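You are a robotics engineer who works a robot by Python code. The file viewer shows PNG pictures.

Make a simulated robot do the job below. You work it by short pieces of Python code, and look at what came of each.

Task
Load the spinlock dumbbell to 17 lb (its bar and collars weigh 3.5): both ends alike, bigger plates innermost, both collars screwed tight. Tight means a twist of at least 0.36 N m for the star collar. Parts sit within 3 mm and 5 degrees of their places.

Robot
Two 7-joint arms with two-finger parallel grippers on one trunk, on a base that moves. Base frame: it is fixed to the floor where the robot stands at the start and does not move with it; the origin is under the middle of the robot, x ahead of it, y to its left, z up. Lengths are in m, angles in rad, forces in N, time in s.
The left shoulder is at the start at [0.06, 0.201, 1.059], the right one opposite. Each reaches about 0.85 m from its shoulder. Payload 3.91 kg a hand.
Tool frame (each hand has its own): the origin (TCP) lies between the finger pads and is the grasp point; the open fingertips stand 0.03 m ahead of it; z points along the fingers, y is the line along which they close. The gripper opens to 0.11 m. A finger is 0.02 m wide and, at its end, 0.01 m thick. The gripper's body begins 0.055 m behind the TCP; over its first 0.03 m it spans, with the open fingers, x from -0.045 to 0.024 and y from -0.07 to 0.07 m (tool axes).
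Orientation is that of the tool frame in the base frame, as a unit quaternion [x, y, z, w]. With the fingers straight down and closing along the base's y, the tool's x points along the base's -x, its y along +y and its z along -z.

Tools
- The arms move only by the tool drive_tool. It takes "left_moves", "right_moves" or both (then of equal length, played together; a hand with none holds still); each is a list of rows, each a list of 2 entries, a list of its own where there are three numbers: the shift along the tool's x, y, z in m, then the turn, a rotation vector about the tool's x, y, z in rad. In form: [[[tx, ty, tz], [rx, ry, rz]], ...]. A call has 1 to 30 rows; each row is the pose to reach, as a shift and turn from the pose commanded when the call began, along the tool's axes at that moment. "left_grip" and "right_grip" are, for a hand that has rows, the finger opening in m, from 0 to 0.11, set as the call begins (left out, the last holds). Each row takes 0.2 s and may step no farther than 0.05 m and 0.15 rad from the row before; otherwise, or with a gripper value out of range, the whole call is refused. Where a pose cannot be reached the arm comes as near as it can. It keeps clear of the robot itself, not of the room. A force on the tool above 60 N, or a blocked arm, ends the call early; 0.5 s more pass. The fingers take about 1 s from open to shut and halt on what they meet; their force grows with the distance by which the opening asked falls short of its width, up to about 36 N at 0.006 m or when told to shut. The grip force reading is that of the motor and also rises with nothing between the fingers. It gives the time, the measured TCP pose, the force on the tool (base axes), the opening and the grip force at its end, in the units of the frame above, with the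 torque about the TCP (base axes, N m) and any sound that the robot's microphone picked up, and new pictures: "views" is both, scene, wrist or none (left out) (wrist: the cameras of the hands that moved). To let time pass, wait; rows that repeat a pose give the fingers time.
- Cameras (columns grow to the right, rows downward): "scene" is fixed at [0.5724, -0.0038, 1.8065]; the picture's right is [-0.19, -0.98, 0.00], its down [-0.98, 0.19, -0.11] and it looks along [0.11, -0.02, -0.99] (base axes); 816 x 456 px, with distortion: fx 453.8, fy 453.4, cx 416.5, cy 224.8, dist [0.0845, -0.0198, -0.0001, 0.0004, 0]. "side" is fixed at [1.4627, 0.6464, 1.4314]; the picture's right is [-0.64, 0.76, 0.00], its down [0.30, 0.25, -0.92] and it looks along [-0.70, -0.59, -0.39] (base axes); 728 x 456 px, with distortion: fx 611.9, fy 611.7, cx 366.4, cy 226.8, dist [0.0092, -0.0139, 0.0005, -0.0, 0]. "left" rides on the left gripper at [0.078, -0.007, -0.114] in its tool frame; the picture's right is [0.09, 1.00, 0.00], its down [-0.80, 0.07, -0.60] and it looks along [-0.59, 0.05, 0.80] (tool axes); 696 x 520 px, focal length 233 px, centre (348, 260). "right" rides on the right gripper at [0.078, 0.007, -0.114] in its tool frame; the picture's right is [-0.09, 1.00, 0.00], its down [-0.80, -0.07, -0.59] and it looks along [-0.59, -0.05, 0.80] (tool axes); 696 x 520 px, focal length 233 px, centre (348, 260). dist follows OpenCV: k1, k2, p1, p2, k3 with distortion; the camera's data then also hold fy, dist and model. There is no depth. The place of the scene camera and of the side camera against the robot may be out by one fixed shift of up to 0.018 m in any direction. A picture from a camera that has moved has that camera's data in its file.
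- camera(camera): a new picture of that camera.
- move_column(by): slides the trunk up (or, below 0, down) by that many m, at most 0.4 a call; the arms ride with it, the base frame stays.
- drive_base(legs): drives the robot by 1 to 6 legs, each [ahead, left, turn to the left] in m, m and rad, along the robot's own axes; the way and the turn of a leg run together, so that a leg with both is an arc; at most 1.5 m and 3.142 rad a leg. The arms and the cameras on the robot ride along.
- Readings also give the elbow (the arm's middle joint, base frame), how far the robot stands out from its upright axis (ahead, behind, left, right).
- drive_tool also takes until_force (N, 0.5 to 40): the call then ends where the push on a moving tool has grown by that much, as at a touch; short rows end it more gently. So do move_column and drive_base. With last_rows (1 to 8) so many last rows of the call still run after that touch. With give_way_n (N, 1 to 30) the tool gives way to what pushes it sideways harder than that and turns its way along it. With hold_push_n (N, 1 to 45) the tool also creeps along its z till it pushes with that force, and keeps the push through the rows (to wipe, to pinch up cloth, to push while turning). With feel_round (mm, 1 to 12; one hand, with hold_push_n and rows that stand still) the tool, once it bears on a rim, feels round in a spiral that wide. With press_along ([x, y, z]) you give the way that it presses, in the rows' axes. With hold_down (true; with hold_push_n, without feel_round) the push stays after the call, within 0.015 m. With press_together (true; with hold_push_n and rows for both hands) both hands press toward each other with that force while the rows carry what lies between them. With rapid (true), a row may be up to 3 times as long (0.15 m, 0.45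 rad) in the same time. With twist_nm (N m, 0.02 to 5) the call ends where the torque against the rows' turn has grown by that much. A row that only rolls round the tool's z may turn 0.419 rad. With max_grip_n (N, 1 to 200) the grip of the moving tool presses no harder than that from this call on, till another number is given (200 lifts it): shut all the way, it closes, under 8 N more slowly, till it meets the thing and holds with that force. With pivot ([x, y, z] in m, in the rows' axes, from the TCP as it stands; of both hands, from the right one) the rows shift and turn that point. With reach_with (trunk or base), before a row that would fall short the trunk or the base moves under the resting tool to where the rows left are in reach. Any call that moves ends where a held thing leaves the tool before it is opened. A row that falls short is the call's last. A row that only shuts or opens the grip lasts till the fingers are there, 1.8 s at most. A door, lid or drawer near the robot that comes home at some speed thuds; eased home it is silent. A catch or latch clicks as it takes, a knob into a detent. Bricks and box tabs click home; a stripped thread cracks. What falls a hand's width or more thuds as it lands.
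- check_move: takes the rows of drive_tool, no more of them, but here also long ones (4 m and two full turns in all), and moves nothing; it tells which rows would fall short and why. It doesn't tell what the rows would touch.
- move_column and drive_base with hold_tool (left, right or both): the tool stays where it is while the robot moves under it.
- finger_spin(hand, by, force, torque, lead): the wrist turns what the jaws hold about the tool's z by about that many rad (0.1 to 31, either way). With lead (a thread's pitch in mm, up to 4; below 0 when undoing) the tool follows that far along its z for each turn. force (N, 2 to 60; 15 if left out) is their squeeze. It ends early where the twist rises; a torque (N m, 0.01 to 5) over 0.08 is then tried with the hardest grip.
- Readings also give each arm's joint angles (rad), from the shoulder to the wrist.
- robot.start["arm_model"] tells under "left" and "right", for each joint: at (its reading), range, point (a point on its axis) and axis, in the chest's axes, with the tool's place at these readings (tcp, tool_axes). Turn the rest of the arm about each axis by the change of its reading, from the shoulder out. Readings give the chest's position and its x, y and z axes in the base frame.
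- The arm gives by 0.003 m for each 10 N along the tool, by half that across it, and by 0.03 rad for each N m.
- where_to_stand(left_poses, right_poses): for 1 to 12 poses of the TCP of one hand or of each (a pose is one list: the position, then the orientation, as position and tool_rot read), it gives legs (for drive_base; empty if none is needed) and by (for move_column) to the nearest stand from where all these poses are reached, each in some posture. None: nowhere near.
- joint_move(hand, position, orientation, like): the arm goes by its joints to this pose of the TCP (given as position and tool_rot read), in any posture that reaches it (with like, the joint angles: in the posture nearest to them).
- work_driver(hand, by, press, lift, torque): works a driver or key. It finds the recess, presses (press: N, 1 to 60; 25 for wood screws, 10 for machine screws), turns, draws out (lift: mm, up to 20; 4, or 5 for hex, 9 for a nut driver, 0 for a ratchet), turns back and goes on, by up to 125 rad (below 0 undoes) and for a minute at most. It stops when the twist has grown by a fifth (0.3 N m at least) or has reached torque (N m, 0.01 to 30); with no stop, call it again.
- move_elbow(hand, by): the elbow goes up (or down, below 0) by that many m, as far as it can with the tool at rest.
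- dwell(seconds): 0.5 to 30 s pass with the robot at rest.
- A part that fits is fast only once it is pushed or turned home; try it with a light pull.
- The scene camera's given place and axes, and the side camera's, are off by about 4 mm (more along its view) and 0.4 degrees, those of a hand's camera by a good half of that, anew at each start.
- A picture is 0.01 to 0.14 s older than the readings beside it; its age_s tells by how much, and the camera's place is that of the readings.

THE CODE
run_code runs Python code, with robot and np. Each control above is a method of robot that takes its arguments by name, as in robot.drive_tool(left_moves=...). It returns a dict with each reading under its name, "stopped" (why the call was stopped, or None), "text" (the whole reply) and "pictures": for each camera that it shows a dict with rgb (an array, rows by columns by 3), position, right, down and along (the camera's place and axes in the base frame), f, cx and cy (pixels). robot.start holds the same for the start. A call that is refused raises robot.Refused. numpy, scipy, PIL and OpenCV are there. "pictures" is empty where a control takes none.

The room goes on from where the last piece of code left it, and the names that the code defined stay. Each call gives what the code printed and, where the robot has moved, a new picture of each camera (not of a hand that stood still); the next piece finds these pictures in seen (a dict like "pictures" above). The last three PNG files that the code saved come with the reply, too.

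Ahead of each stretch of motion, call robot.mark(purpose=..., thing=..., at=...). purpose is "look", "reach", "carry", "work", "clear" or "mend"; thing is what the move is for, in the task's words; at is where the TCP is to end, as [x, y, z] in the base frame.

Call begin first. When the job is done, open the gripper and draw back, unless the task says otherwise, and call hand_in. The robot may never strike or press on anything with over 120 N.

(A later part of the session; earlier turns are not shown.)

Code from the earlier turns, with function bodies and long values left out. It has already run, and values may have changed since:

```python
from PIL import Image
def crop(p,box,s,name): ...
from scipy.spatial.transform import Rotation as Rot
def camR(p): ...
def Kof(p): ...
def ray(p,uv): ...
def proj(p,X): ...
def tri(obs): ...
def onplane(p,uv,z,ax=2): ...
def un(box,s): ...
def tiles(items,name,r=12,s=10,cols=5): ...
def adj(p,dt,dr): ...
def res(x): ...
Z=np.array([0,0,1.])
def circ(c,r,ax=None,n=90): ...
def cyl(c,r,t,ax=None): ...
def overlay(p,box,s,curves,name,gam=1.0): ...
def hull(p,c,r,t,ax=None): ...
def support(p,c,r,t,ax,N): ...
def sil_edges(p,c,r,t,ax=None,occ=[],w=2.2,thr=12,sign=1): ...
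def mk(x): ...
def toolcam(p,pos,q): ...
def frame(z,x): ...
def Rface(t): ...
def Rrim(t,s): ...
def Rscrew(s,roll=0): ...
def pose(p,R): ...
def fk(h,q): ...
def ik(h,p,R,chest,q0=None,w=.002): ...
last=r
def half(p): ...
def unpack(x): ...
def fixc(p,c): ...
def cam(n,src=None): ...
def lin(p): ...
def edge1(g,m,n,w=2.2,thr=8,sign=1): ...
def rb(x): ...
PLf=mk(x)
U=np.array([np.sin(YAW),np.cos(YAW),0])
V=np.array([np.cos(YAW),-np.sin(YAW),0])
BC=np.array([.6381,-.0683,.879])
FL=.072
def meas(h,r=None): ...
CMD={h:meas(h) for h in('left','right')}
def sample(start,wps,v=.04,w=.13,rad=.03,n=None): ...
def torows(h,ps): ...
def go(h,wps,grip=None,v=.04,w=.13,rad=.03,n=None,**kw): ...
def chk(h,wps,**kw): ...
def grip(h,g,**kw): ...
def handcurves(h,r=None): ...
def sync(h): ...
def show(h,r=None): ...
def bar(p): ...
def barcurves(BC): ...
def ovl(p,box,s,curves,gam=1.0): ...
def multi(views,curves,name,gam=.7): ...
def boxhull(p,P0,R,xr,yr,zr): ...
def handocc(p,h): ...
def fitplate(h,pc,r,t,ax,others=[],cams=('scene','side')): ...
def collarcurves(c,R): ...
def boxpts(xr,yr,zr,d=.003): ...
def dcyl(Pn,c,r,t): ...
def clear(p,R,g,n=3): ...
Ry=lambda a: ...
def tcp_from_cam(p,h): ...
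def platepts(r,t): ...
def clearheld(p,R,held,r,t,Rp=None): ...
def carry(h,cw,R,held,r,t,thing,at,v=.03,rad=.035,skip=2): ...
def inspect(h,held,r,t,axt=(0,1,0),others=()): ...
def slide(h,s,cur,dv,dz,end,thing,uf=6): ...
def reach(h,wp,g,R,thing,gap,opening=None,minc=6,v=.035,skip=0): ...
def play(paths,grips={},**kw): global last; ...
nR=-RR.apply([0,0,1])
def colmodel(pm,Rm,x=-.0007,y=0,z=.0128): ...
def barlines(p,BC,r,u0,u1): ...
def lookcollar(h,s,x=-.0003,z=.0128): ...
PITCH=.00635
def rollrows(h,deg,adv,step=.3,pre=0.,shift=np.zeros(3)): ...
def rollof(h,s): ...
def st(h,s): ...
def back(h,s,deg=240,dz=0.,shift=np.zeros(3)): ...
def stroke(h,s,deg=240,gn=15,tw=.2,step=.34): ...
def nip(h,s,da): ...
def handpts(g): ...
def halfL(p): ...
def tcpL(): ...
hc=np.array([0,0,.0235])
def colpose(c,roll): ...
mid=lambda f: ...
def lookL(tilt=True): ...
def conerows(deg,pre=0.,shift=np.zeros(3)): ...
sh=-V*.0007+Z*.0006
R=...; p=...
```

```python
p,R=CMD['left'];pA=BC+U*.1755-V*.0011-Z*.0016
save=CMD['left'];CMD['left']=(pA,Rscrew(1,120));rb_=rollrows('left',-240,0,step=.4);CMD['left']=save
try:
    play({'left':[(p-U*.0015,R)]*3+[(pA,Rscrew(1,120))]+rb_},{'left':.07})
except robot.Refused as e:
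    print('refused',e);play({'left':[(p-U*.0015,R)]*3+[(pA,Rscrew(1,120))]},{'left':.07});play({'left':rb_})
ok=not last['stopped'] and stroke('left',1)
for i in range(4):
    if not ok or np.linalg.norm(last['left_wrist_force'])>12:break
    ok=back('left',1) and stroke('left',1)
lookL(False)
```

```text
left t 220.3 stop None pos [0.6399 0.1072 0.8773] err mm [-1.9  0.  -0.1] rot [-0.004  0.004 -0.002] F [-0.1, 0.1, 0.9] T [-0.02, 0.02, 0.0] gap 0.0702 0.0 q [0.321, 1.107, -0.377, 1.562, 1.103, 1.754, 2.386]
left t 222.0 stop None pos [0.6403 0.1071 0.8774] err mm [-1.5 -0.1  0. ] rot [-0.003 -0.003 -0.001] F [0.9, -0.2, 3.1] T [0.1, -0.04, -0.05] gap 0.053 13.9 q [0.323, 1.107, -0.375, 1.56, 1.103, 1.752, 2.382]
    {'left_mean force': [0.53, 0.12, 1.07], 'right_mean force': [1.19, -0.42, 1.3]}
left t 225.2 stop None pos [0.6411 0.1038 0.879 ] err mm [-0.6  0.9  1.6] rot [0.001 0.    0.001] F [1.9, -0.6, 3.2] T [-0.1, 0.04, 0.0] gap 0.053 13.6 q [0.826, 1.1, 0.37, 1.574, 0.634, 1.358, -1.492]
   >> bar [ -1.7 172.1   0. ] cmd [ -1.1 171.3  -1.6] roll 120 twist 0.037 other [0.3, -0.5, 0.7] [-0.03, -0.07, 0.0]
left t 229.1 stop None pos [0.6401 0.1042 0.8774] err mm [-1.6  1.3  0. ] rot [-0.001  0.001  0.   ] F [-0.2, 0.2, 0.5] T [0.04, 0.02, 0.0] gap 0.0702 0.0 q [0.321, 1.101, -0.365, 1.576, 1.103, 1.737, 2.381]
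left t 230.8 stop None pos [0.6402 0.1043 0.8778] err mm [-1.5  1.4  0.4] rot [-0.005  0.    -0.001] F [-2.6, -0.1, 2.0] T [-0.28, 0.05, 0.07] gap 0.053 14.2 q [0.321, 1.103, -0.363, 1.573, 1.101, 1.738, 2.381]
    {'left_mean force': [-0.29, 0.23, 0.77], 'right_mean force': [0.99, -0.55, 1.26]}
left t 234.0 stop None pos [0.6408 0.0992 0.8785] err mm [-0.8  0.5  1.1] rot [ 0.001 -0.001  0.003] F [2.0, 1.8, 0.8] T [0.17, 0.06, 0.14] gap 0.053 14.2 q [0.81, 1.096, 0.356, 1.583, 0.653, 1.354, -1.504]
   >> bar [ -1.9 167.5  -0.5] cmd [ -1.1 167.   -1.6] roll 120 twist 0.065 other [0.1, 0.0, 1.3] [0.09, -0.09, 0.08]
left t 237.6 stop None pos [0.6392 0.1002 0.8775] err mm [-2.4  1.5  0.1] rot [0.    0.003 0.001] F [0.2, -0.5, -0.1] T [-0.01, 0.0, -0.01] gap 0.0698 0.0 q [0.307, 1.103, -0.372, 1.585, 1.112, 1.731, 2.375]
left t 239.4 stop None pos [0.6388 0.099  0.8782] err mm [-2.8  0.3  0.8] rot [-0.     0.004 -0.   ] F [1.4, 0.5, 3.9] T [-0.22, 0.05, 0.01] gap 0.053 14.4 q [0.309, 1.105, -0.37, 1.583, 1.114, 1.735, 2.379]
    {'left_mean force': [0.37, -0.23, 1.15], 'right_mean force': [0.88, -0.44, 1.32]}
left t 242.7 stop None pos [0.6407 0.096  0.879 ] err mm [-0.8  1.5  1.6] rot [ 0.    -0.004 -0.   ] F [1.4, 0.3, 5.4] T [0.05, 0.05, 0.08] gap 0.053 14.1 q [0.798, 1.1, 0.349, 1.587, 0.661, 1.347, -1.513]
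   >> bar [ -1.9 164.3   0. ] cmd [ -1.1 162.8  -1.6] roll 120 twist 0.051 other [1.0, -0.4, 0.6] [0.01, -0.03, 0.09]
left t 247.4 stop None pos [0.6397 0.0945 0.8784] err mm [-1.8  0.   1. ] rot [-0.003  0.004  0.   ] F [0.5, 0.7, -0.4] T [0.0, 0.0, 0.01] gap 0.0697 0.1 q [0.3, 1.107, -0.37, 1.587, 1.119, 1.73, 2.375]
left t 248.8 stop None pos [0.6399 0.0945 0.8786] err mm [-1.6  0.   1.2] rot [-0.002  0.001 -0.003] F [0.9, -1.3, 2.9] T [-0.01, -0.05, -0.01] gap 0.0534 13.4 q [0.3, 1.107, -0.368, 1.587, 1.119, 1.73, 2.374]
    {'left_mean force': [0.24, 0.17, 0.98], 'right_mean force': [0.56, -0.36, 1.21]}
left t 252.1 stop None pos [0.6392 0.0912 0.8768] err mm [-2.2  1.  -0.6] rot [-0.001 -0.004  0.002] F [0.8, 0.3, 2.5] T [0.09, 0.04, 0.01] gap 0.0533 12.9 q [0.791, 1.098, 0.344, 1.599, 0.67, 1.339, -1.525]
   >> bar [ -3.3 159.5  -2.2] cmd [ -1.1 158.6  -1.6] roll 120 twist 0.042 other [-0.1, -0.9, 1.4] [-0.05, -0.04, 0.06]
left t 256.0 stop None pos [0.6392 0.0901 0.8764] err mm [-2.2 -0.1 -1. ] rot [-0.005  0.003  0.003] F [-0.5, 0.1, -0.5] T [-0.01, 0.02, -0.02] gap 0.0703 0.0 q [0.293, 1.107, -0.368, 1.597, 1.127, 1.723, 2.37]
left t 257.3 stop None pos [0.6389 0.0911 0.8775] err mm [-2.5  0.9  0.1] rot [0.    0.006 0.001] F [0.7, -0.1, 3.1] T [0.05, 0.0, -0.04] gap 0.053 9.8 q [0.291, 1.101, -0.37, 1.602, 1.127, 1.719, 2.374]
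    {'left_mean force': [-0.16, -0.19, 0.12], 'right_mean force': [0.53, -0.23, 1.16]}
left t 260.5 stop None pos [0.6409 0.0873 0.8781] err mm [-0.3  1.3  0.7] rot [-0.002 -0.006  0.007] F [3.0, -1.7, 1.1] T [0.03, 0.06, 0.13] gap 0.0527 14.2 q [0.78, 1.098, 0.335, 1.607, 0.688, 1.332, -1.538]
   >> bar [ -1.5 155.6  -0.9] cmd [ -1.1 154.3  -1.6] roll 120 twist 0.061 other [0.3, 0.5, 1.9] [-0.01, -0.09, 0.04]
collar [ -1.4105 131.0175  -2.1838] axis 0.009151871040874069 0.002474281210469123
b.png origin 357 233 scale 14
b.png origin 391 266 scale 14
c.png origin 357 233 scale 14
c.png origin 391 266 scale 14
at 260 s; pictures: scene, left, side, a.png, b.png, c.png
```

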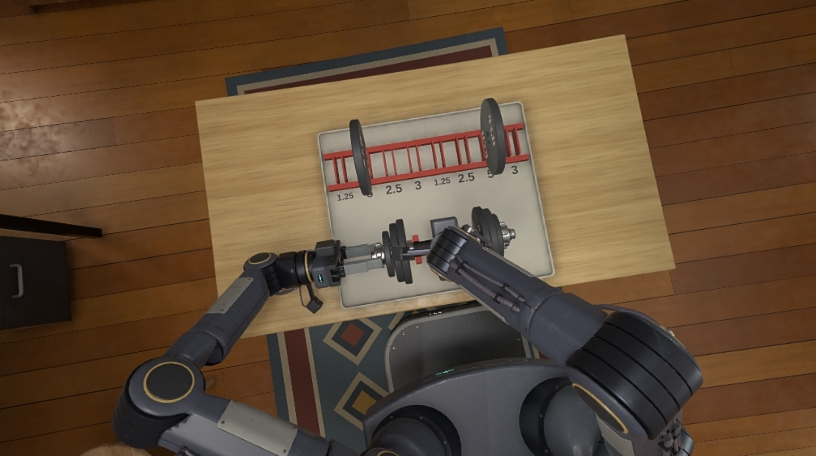

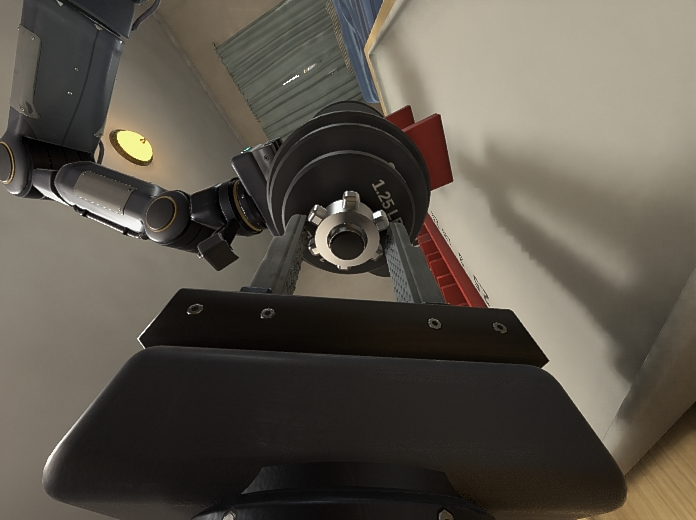

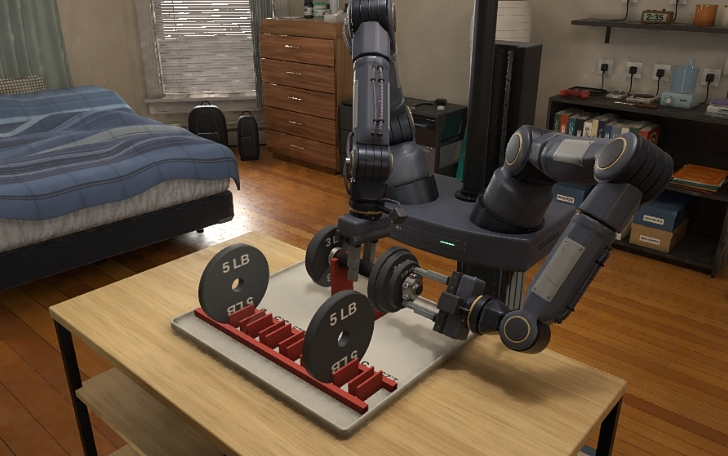

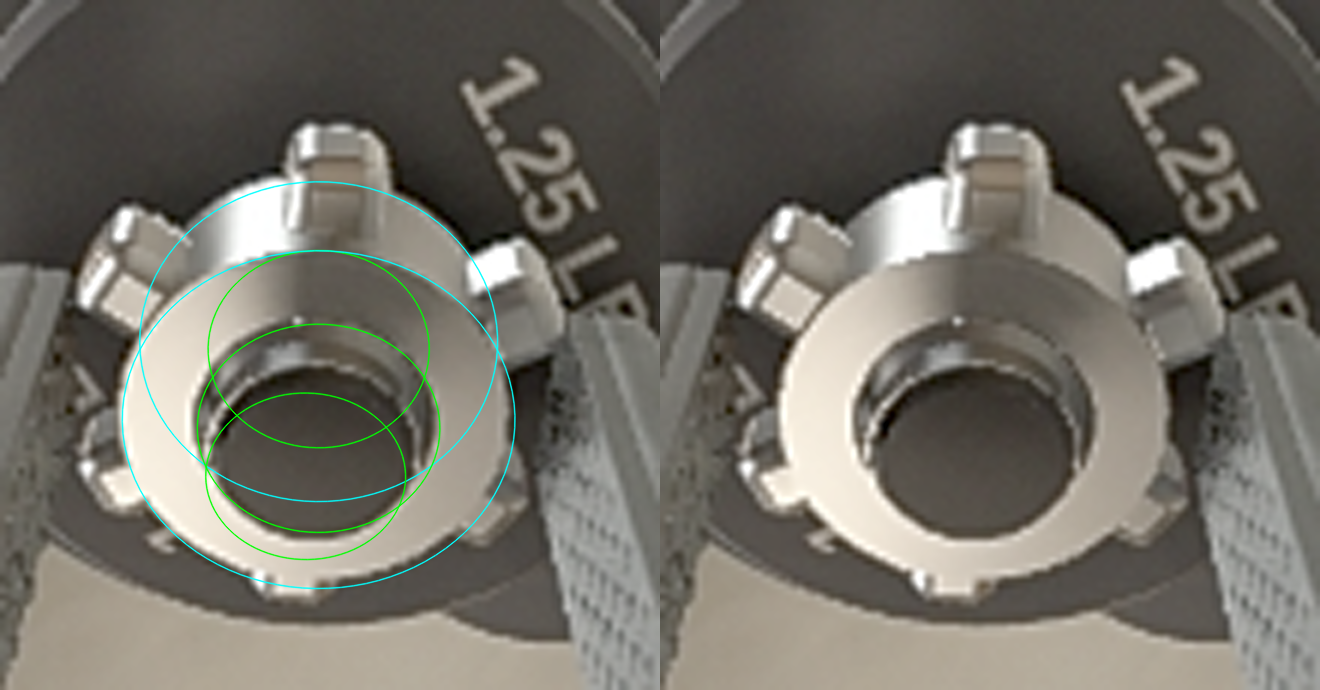

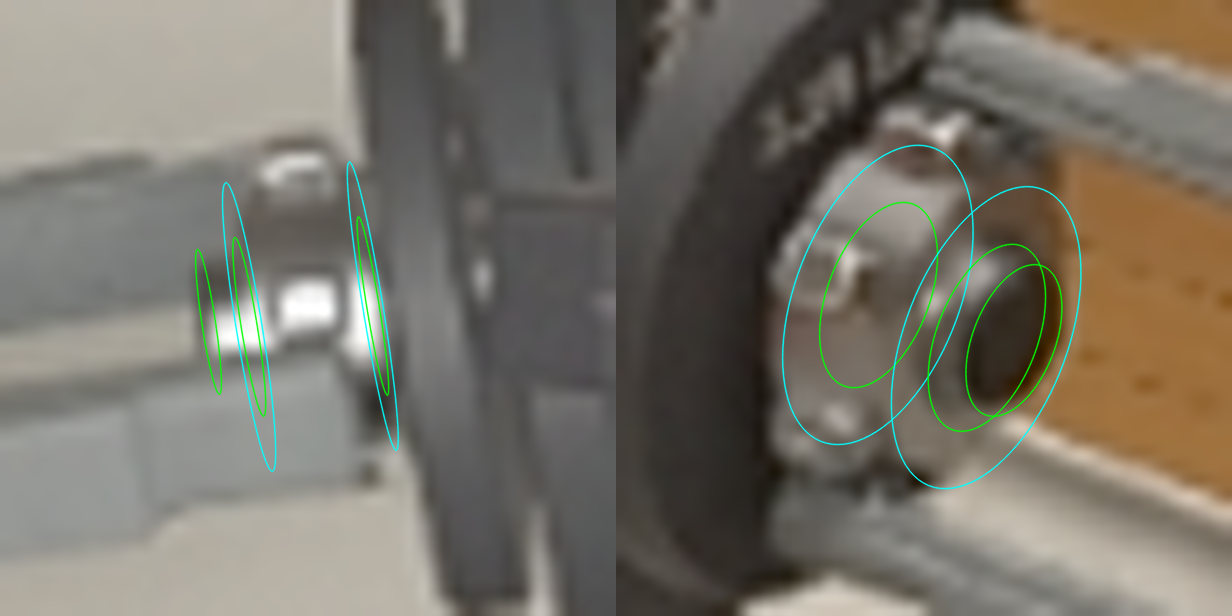

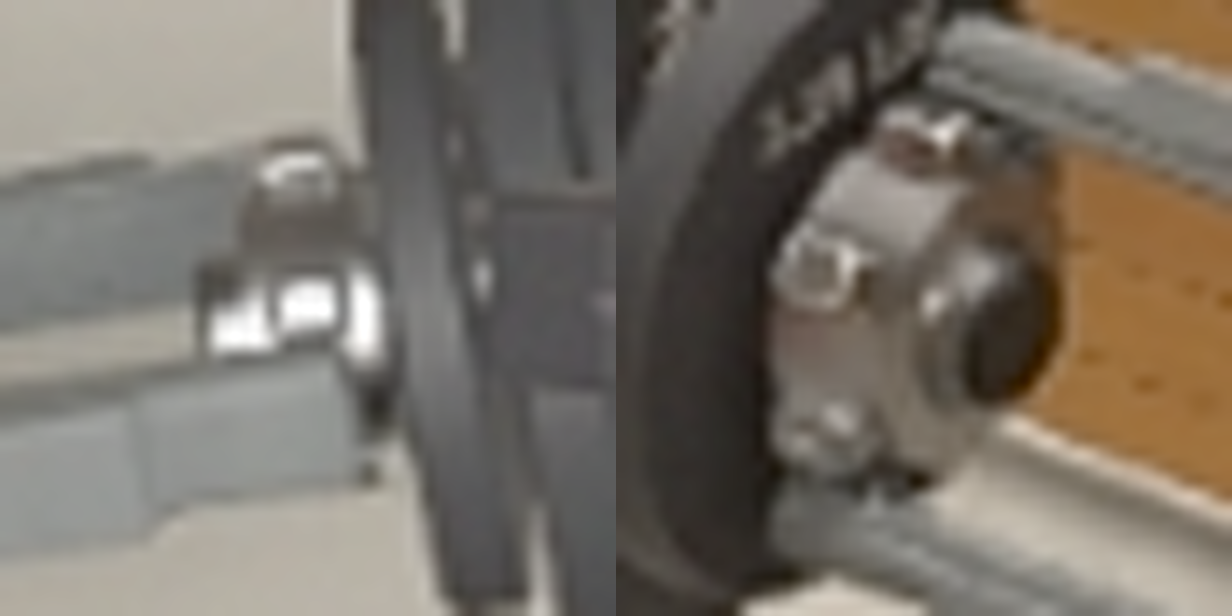

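```python
if back('left',1,shift=Z*.0006+V*.0003):stroke('left',1,gn=22,tw=.25,step=.25)
lookL(False)
```

```text
left t 264.3 stop None pos [0.6404 0.0868 0.8786] err mm [-1.1  0.8  0.6] rot [-0.005  0.006 -0.003] F [-0.2, -0.6, -0.3] T [0.02, 0.01, 0.07] gap 0.07 0.0 q [0.279, 1.107, -0.372, 1.602, 1.136, 1.723, 2.37]
left t 265.5 stop None pos [0.639  0.0855 0.8781] err mm [-2.5 -0.5  0.1] rot [ 0.002 -0.002 -0.004] F [-0.2, -1.5, 0.5] T [0.07, 0.03, 0.04] gap 0.0527 19.9 q [0.278, 1.105, -0.374, 1.606, 1.133, 1.716, 2.365]
    {'left_mean force': [-0.01, -0.39, -0.03], 'right_mean force': [0.14, -0.15, 1.46]}
left t 269.5 stop None pos [0.6396 0.0827 0.8777] err mm [-1.8  0.9 -0.3] rot [-0.    -0.003  0.001] F [0.2, -2.6, -0.7] T [0.0, 0.06, 0.01] gap 0.0527 19.4 q [0.777, 1.098, 0.344, 1.616, 0.686, 1.318, -1.531]
   >> bar [ -2.7 151.   -1.3] cmd [ -0.8 150.1  -1. ] roll 120 twist 0.06 other [-0.6, 0.2, 0.9] [-0.01, -0.04, 0.06]
collar [ -0.9201 127.3899  -1.6609] axis 0.005862992882114509 -0.0009577763975205239
b.png origin 358 233 scale 14
b.png origin 389 265 scale 14
c.png origin 358 233 scale 14
c.png origin 389 265 scale 14
at 269 s; pictures: scene, left, side, a.png, b.png, c.png
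```

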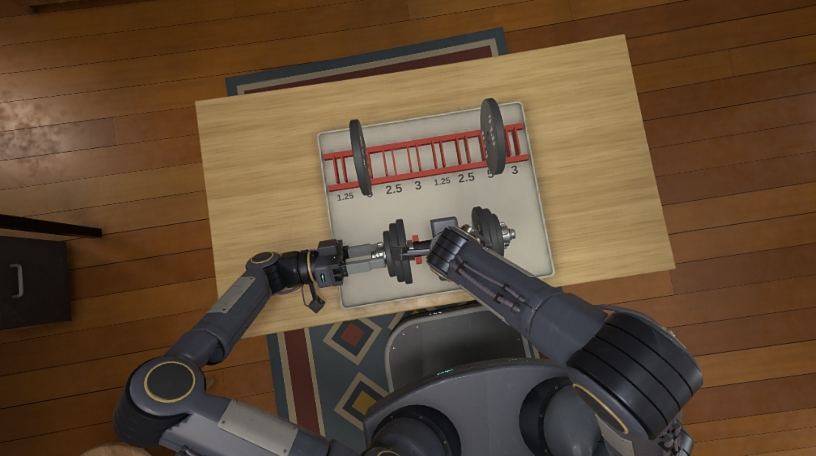

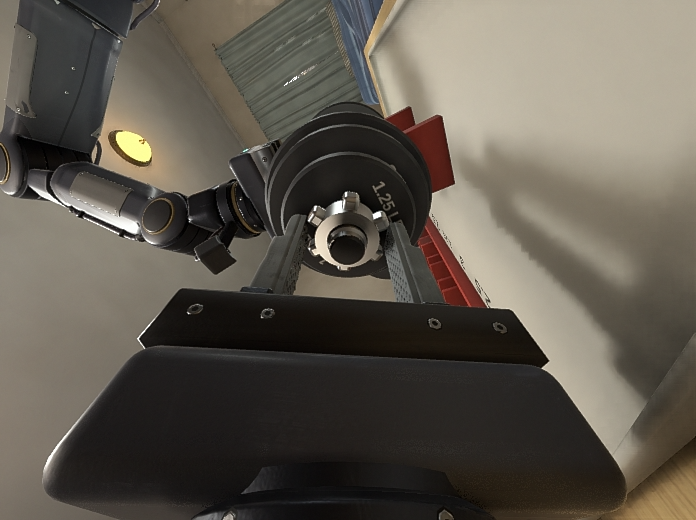

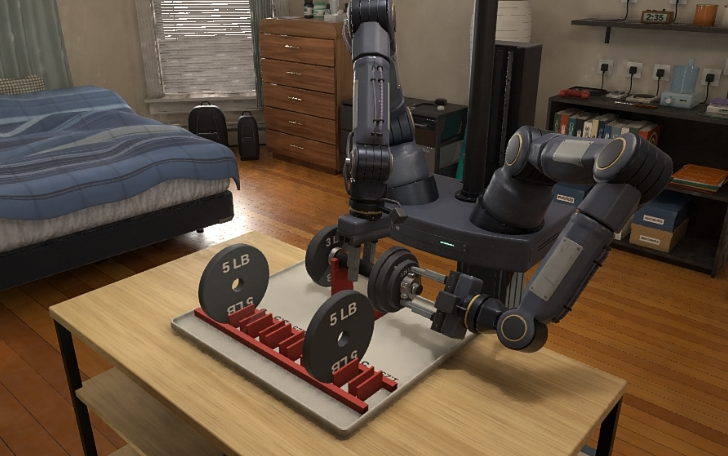

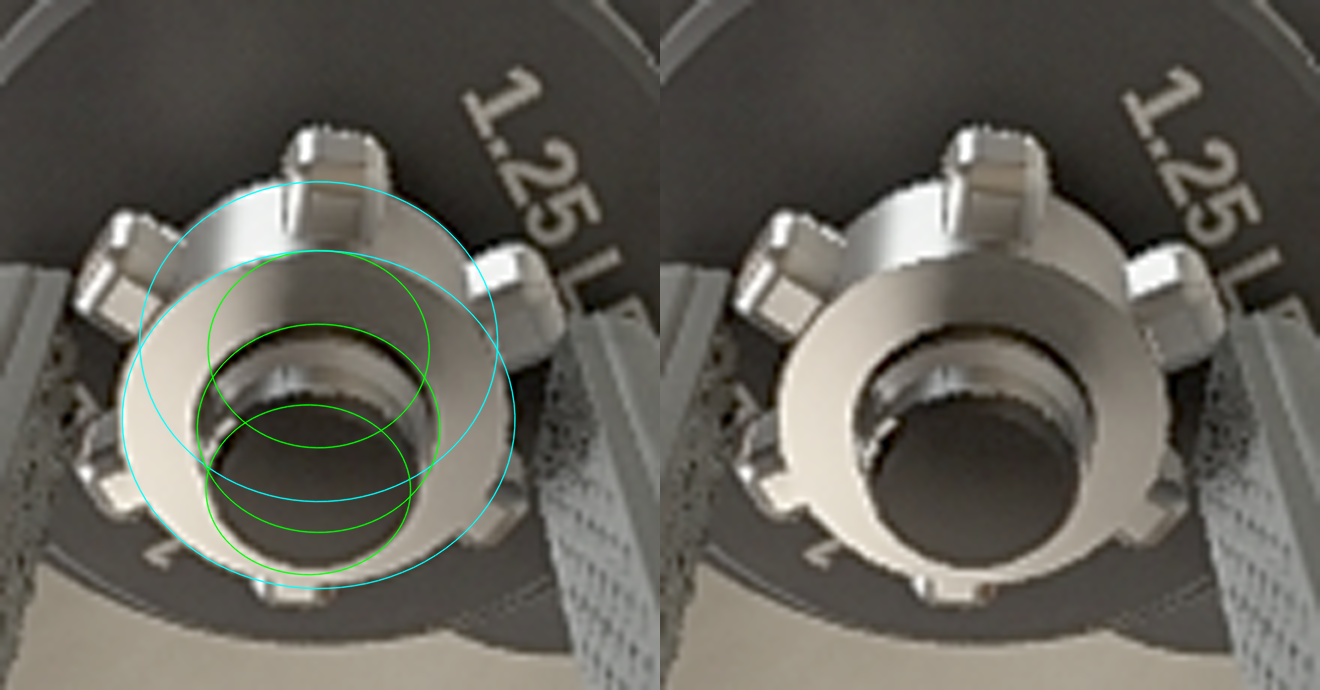

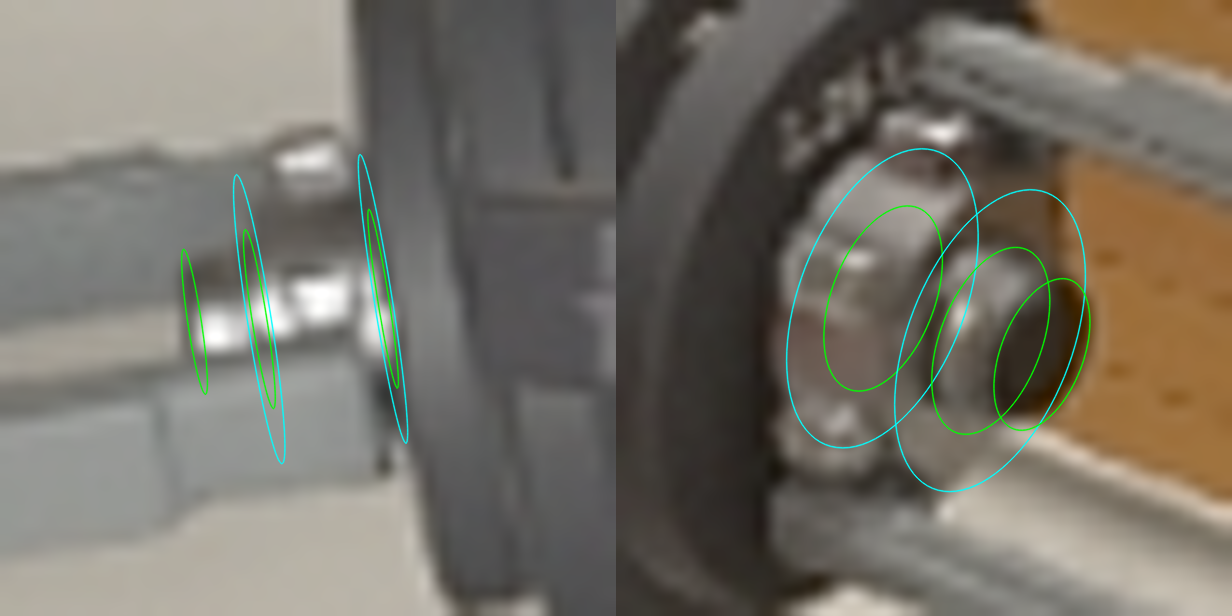

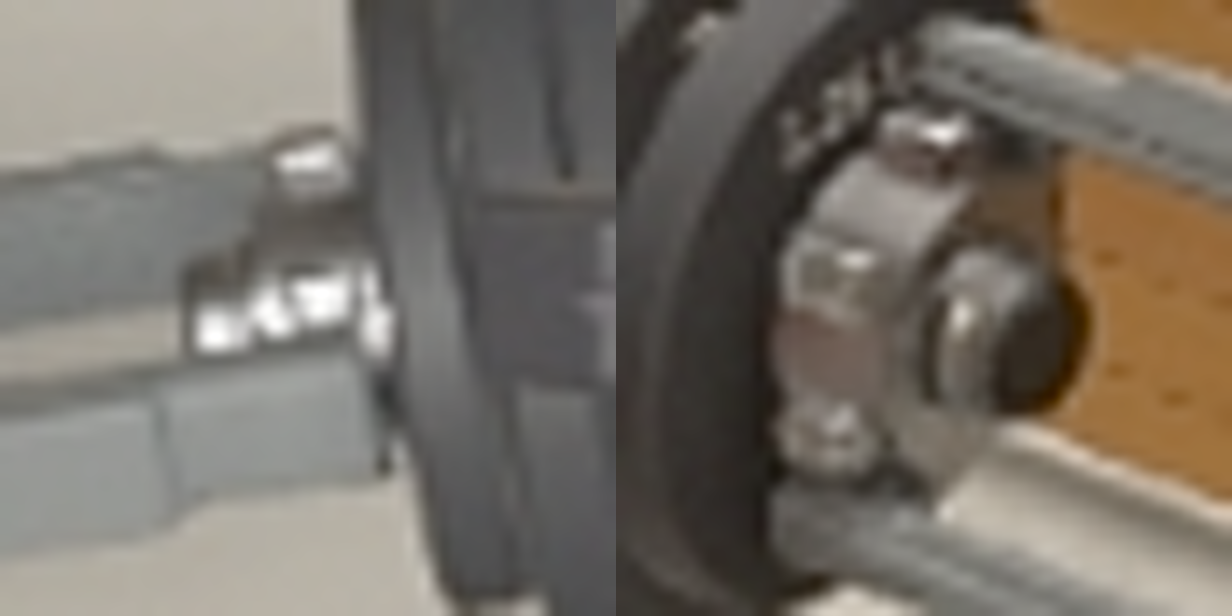

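```python
if back('left',1):
    grip('left',0.0,max_grip_n=30)
    p,R=CMD['left'];ang=np.cumsum([.1]+[.2]*7+[.15,.1,.08]+[.05]*19)
    play({'left':[(p-U*PITCH*a/2/np.pi,R*Rot.from_rotvec([0,0,a])) for a in ang]},twist_nm=.35);st('left',1)
lookL(False)
```

```text
left t 273.4 stop None pos [0.639  0.0827 0.8783] err mm [-2.4  0.9  0.3] rot [-0.002  0.007  0.003] F [1.2, -0.2, -0.1] T [0.02, 0.0, 0.03] gap 0.0696 0.0 q [0.274, 1.108, -0.37, 1.611, 1.143, 1.71, 2.368]
left t 274.4 stop None pos [0.6385 0.0829 0.8784] err mm [-2.9  1.1  0.4] rot [ 0.002 -0.     0.001] F [-2.3, 0.8, 2.6] T [0.09, -0.02, -0.02] gap 0.0526 27.4 q [0.274, 1.107, -0.37, 1.614, 1.141, 1.707, 2.361]
    {'left_mean force': [-0.11, 0.26, 0.17], 'right_mean force': [0.44, 0.38, 1.33]}
left t 279.0 stop stopped in row 21 (left hand): the torque grew by the amount asked; the commanded pose is now the measured one pos [0.6412 0.0818 0.8775] err mm [-0.2  2.3 -0.5] rot [ 0.003 -0.001  0.005] F [1.3, -0.1, 0.8] T [0.07, -0.27, -0.09] gap 0.0526 27.9 q [0.499, 1.066, -0.045, 1.616, 0.953, 1.508, 0.23]
    {'stopped in row 21 (left hand)': 'the torque grew by the amount asked; the commanded pose is now the measured one'}
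   >> bar [ -1.  150.1  -1.5] cmd [ -0.8 147.8  -1. ] roll 8 twist -0.268 other [1.4, -0.9, 2.0] [0.08, 0.22, 0.05]
collar [ -3.5801 125.2342  -3.9131] axis 0.0017266902574616448 -0.0032952240590566617
b.png origin 360 234 scale 14
b.png origin 389 266 scale 14
c.png origin 360 234 scale 14
c.png origin 389 266 scale 14
at 279 s; pictures: scene, left, side, a.png, b.png, c.png
```

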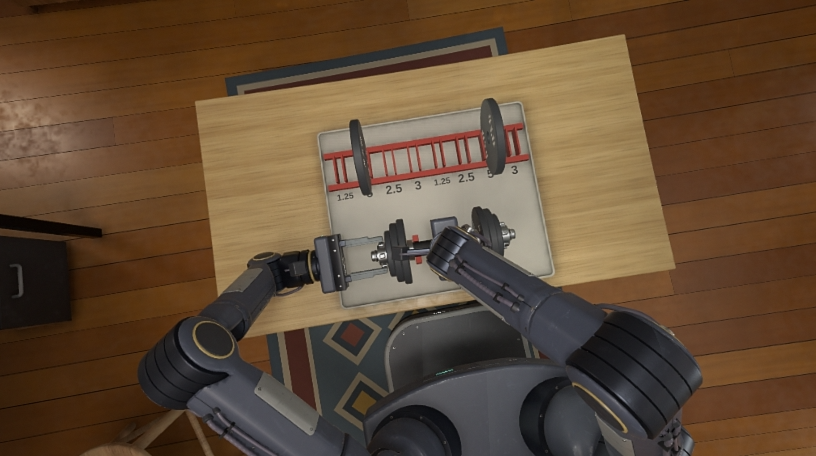

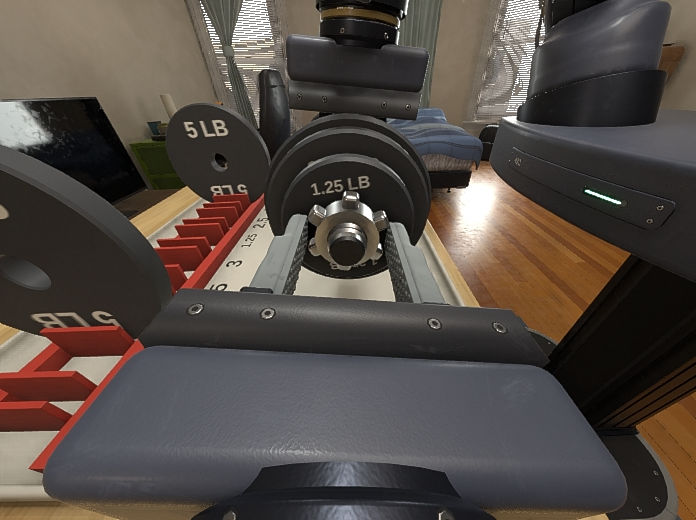

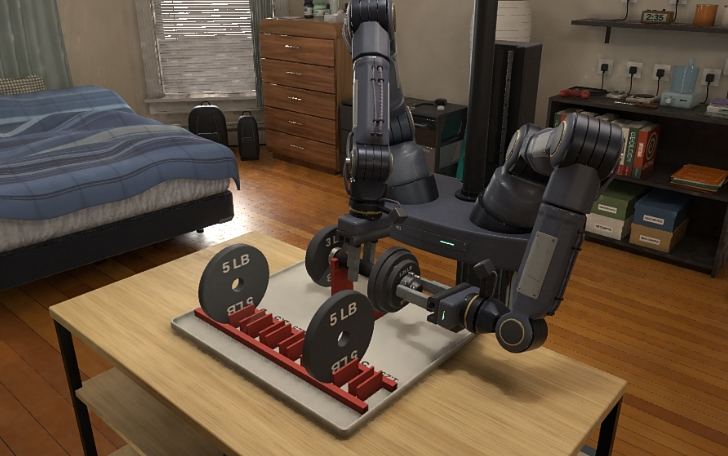

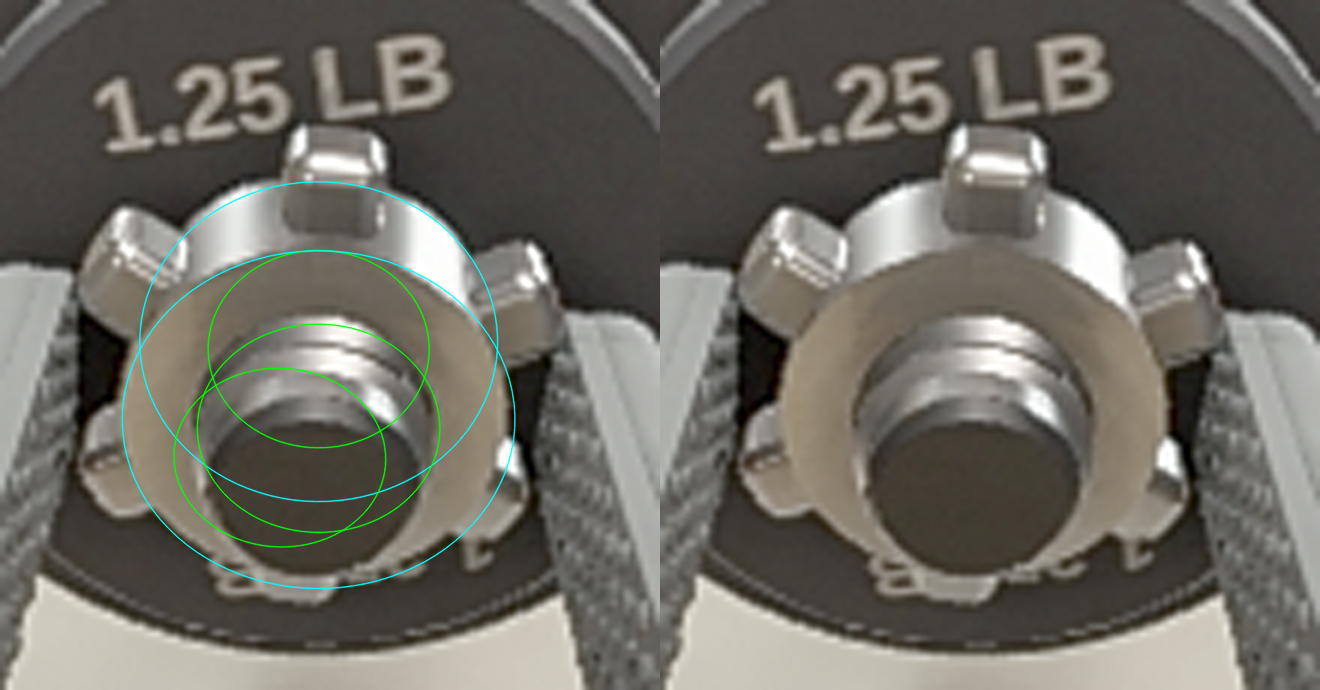

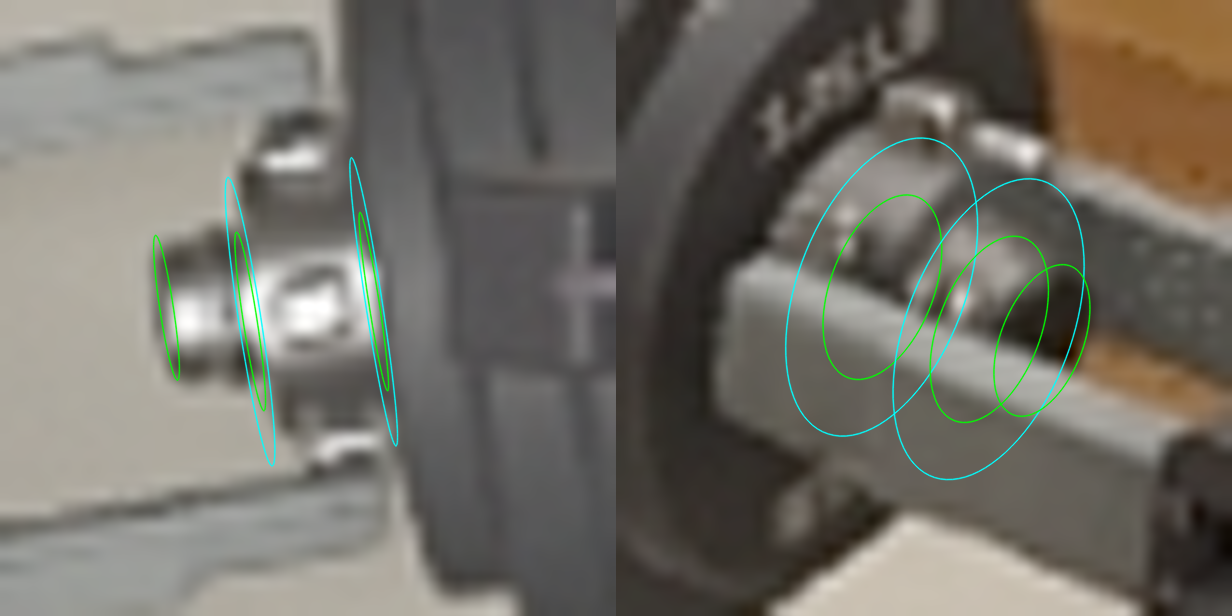

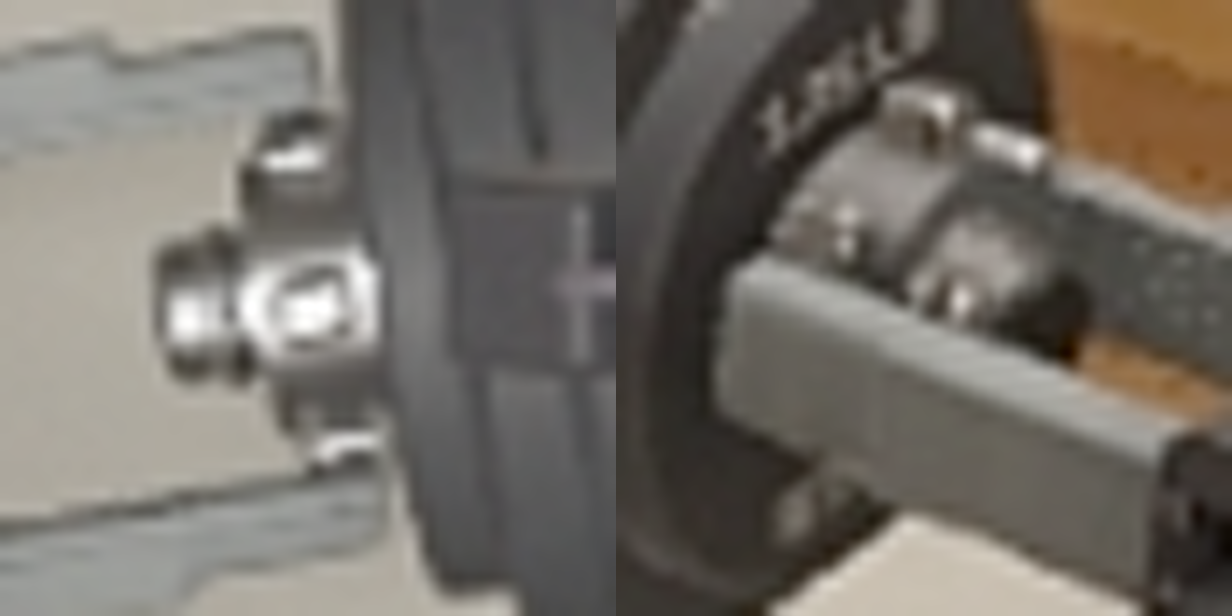

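```python
CMD['left']=meas('left')
for i in range(4):
    if nip('left',1,.075 if i==0 else .03)>.6:break
print([k for k in last if k not in robot.start])
```

```text
left t 279.7 stop None pos [0.6408 0.0818 0.8773] err mm [-0.4  0.  -0.2] rot [-0.002  0.028 -0.001] F [2.1, 1.6, 1.8] T [0.02, 0.53, 0.04] gap 0.0531 28.4 q [0.506, 1.068, -0.037, 1.616, 0.948, 1.503, 0.187]
   >> bar [ -1.4 150.1  -1.7] cmd [ -1.  150.1  -1.5] roll 11 twist 0.53 other [-0.6, -2.0, 1.4] [0.0, -0.4, 0.02]
   roll 11.021615902907387
left t 280.6 stop None pos [0.6388 0.0799 0.8767] err mm [-2.4 -1.9 -0.8] rot [0.    0.032 0.001] F [-1.9, 1.1, 0.2] T [0.03, 0.74, 0.03] gap 0.0524 27.9 q [0.51, 1.066, -0.033, 1.616, 0.944, 1.497, 0.162]
   >> bar [ -3.4 148.2  -2.3] cmd [ -1.  150.1  -1.5] roll 13 twist 0.741 other [-1.9, -1.2, 0.9] [-0.03, -0.47, 0.0]
   roll 12.513470852375441
["left joints allow a turn about the tool's z of"]
at 281 s; pictures: scene, left, side
```

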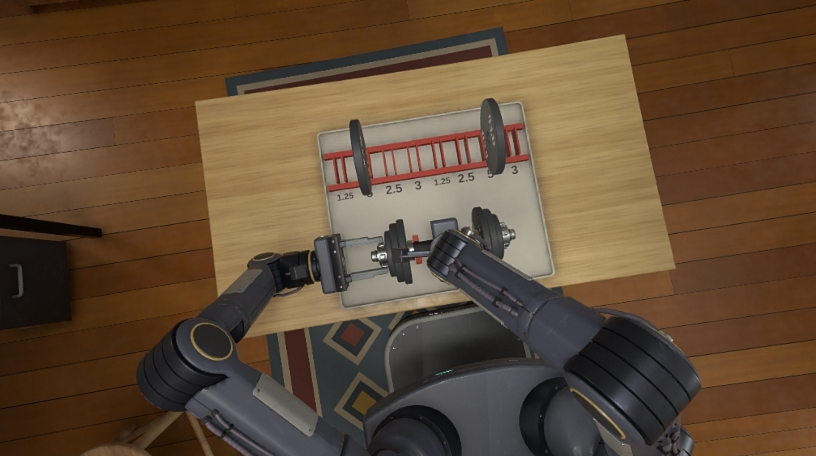

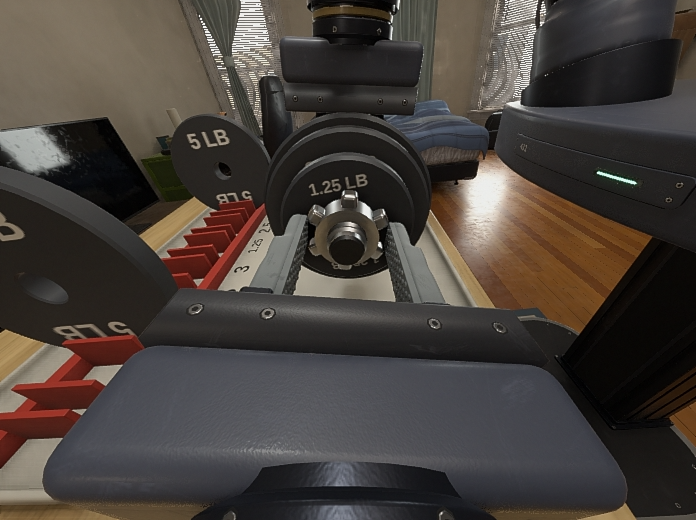

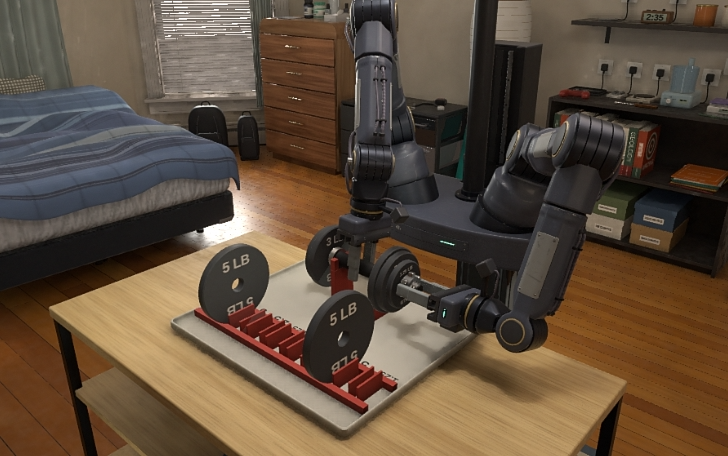

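```python
pL,RL=CMD['left'];pR,RRt=CMD['right']
eL=pL+U*.11+Z*.10;eR=pR+nR*.20-U*.17-V*.03
robot.mark(purpose='clear',thing='dumbbell',at=list(eL))
play({'left':[(pL,RL)]*2,'right':[(pR,RRt)]*2},{'left':.09,'right':.09})
pr=sample(CMD['right'],[(pR+nR*.14,RRt),(eR,RRt)],v=.03,rad=.04)
pl_=sample(CMD['left'],[(pL+U*.07,RL),(eL,RL)],v=.02,rad=.03,n=len(pr))
cl=[clear(*q,.09,1)[0] for q in pl_+pr];print(cl)
t=robot.check_move(left_moves=torows('left',pl_),right_moves=torows('right',pr))['text'];print(t)
if 'every row' in t and min(last['left_finger_gap'],last['right_finger_gap'])>.08 and min(c[0] for c in cl)>4:play({'left':pl_,'right':pr})
```

```text
left t 281.7 stop None pos [0.6399 0.0807 0.877 ] err mm [-1.3 -1.1 -0.5] rot [-0.004  0.008  0.003] F [0.0, 0.5, 0.5] T [-0.01, 0.03, -0.01] gap 0.0896 0.1 q [0.513, 1.07, -0.026, 1.613, 0.942, 1.499, 0.14]
    {'left_mean force': [-0.77, 0.48, -0.67], 'right_mean force': [-0.36, -0.41, 0.49]}
right t 281.7 stop None pos [ 0.6346 -0.0696  0.8827] err mm [ 0.6 -1.4 -2.2] rot [-0.011 -0.    -0.002] F [0.5, -0.6, 0.7] T [-0.02, 0.03, -0.02] gap 0.0895 0.0 q [-0.784, 0.867, -0.286, 1.819, -0.304, 0.578, 2.429]
    {'left_mean force': [-0.77, 0.48, -0.67], 'right_mean force': [-0.36, -0.41, 0.49]}
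[(9.0, 'fing', 'L1'), (21.5, 'fing', 'L1'), (32.5, 'fing', 'bar'), (39.8, 'fing', 'bar'), (49.1, 'fing', 'bar'), (56.0, 'fing', 'bar'), (62.1, 'fing', 'bar'), (68.9, 'fing', 'bar'), (77.7, 'fing', 'bar'), (88.0, 'fing', 'bar'), (99.6, 'fing', 'bar'), (108.9, 'fing', 'bar'), (113.3, 'fing', 'bar'), (27.2, 'fing', 'handle'), (28.6, 'fing', 'handle'), (43.0, 'fing', 'handle'), (64.2, 'fing', 'L3'), (71.8, 'fing', 'R3'), (75.7, 'fing', 'R3'), (75.5, 'fing', 'R3'), (79.0, 'fing', 'R3'), (87.9, 'fing', 'R3'), (98.7, 'fing', 'R3'), (115.3, 'fing', 'R3'), (129.0, 'fing', 'R25'), (135.9, 'fing', 'R25')]
every row is in reach
left t 284.7 stop None pos [0.6428 0.1921 0.9762] err mm [-1.4  0.3 -1.3] rot [-0.003  0.007 -0.   ] F [0.0, 0.2, 0.2] T [0.0, -0.03, 0.0] gap 0.0896 0.2 q [0.613, 0.833, -0.065, 1.494, 0.867, 1.794, 0.358]
right t 284.7 stop None pos [ 0.5702 -0.2361  1.0828] err mm [-1.3  0.4 -0.2] rot [-0.009 -0.002 -0.002] F [-0.4, -0.6, 0.5] T [0.01, -0.01, -0.01] gap 0.0895 0.1 q [-0.808, 0.068, -0.398, 1.997, -0.403, 1.127, 2.175]
at 285 s; pictures: scene, right, left, side
```

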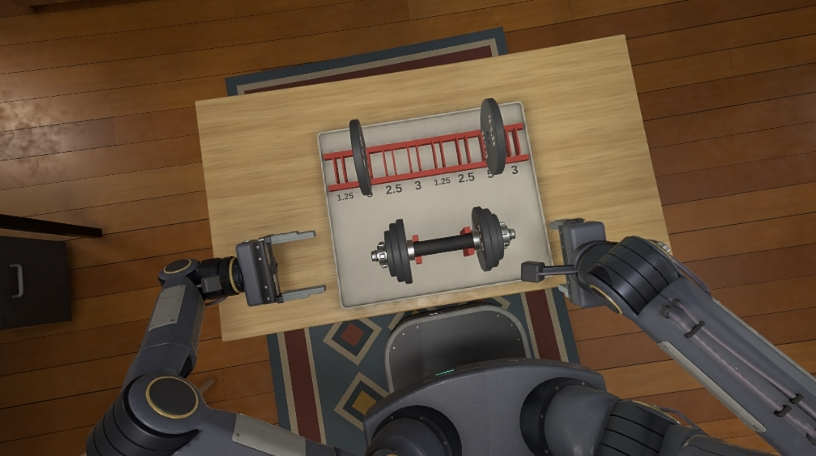

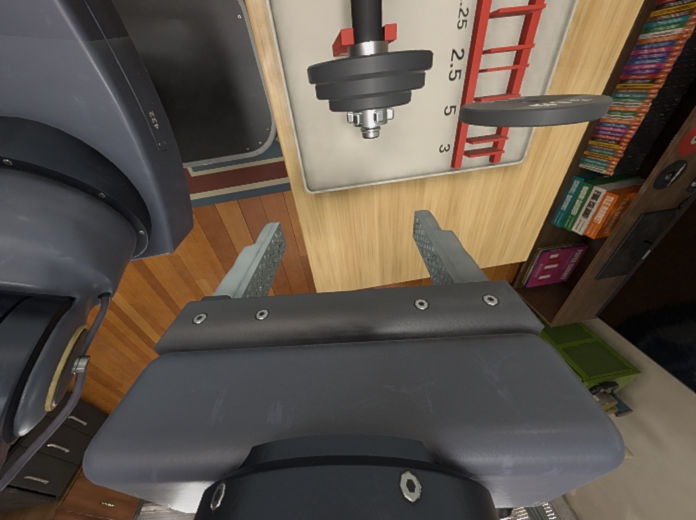

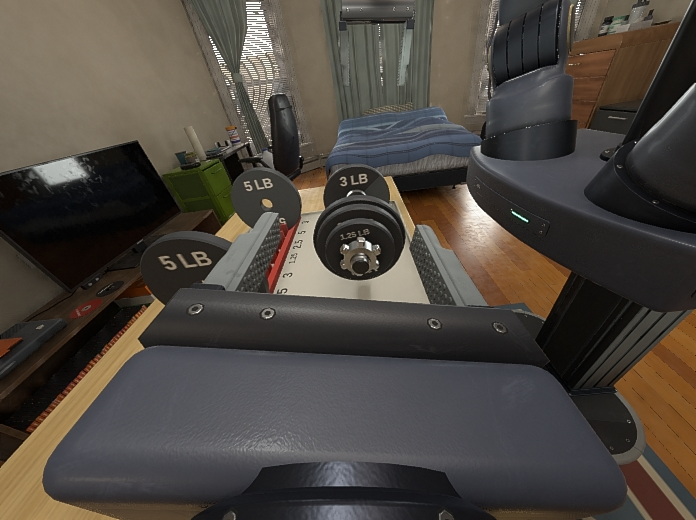

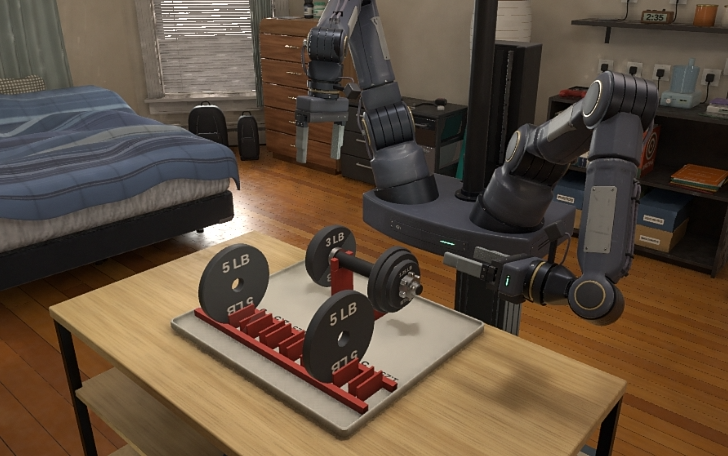

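```python
cu=[]
for s in(1,-1):
    u=FL
    for r_,t_ in[(.066,.0145),(.0595,.0145),(.0467,.0125),(.0205,.02)]:
        cu+=cyl(BC+s*U*(u+t_/2),r_,t_);u+=t_
cu+=cyl(*PLf[2])+cyl(*PLf[7])
Image.fromarray(np.vstack([ovl(cam('scene'),(360,198,530,290),7,c_,.6) for c_ in(cu,[])])).save('a.png')
overlay(cam('side'),(185,215,440,395),5,cu,'b.png',.6)
crop(seen['side'],(295,218,435,322),9,'c.png')
```

```text
at 285 s; pictures: a.png, b.png, c.png
```

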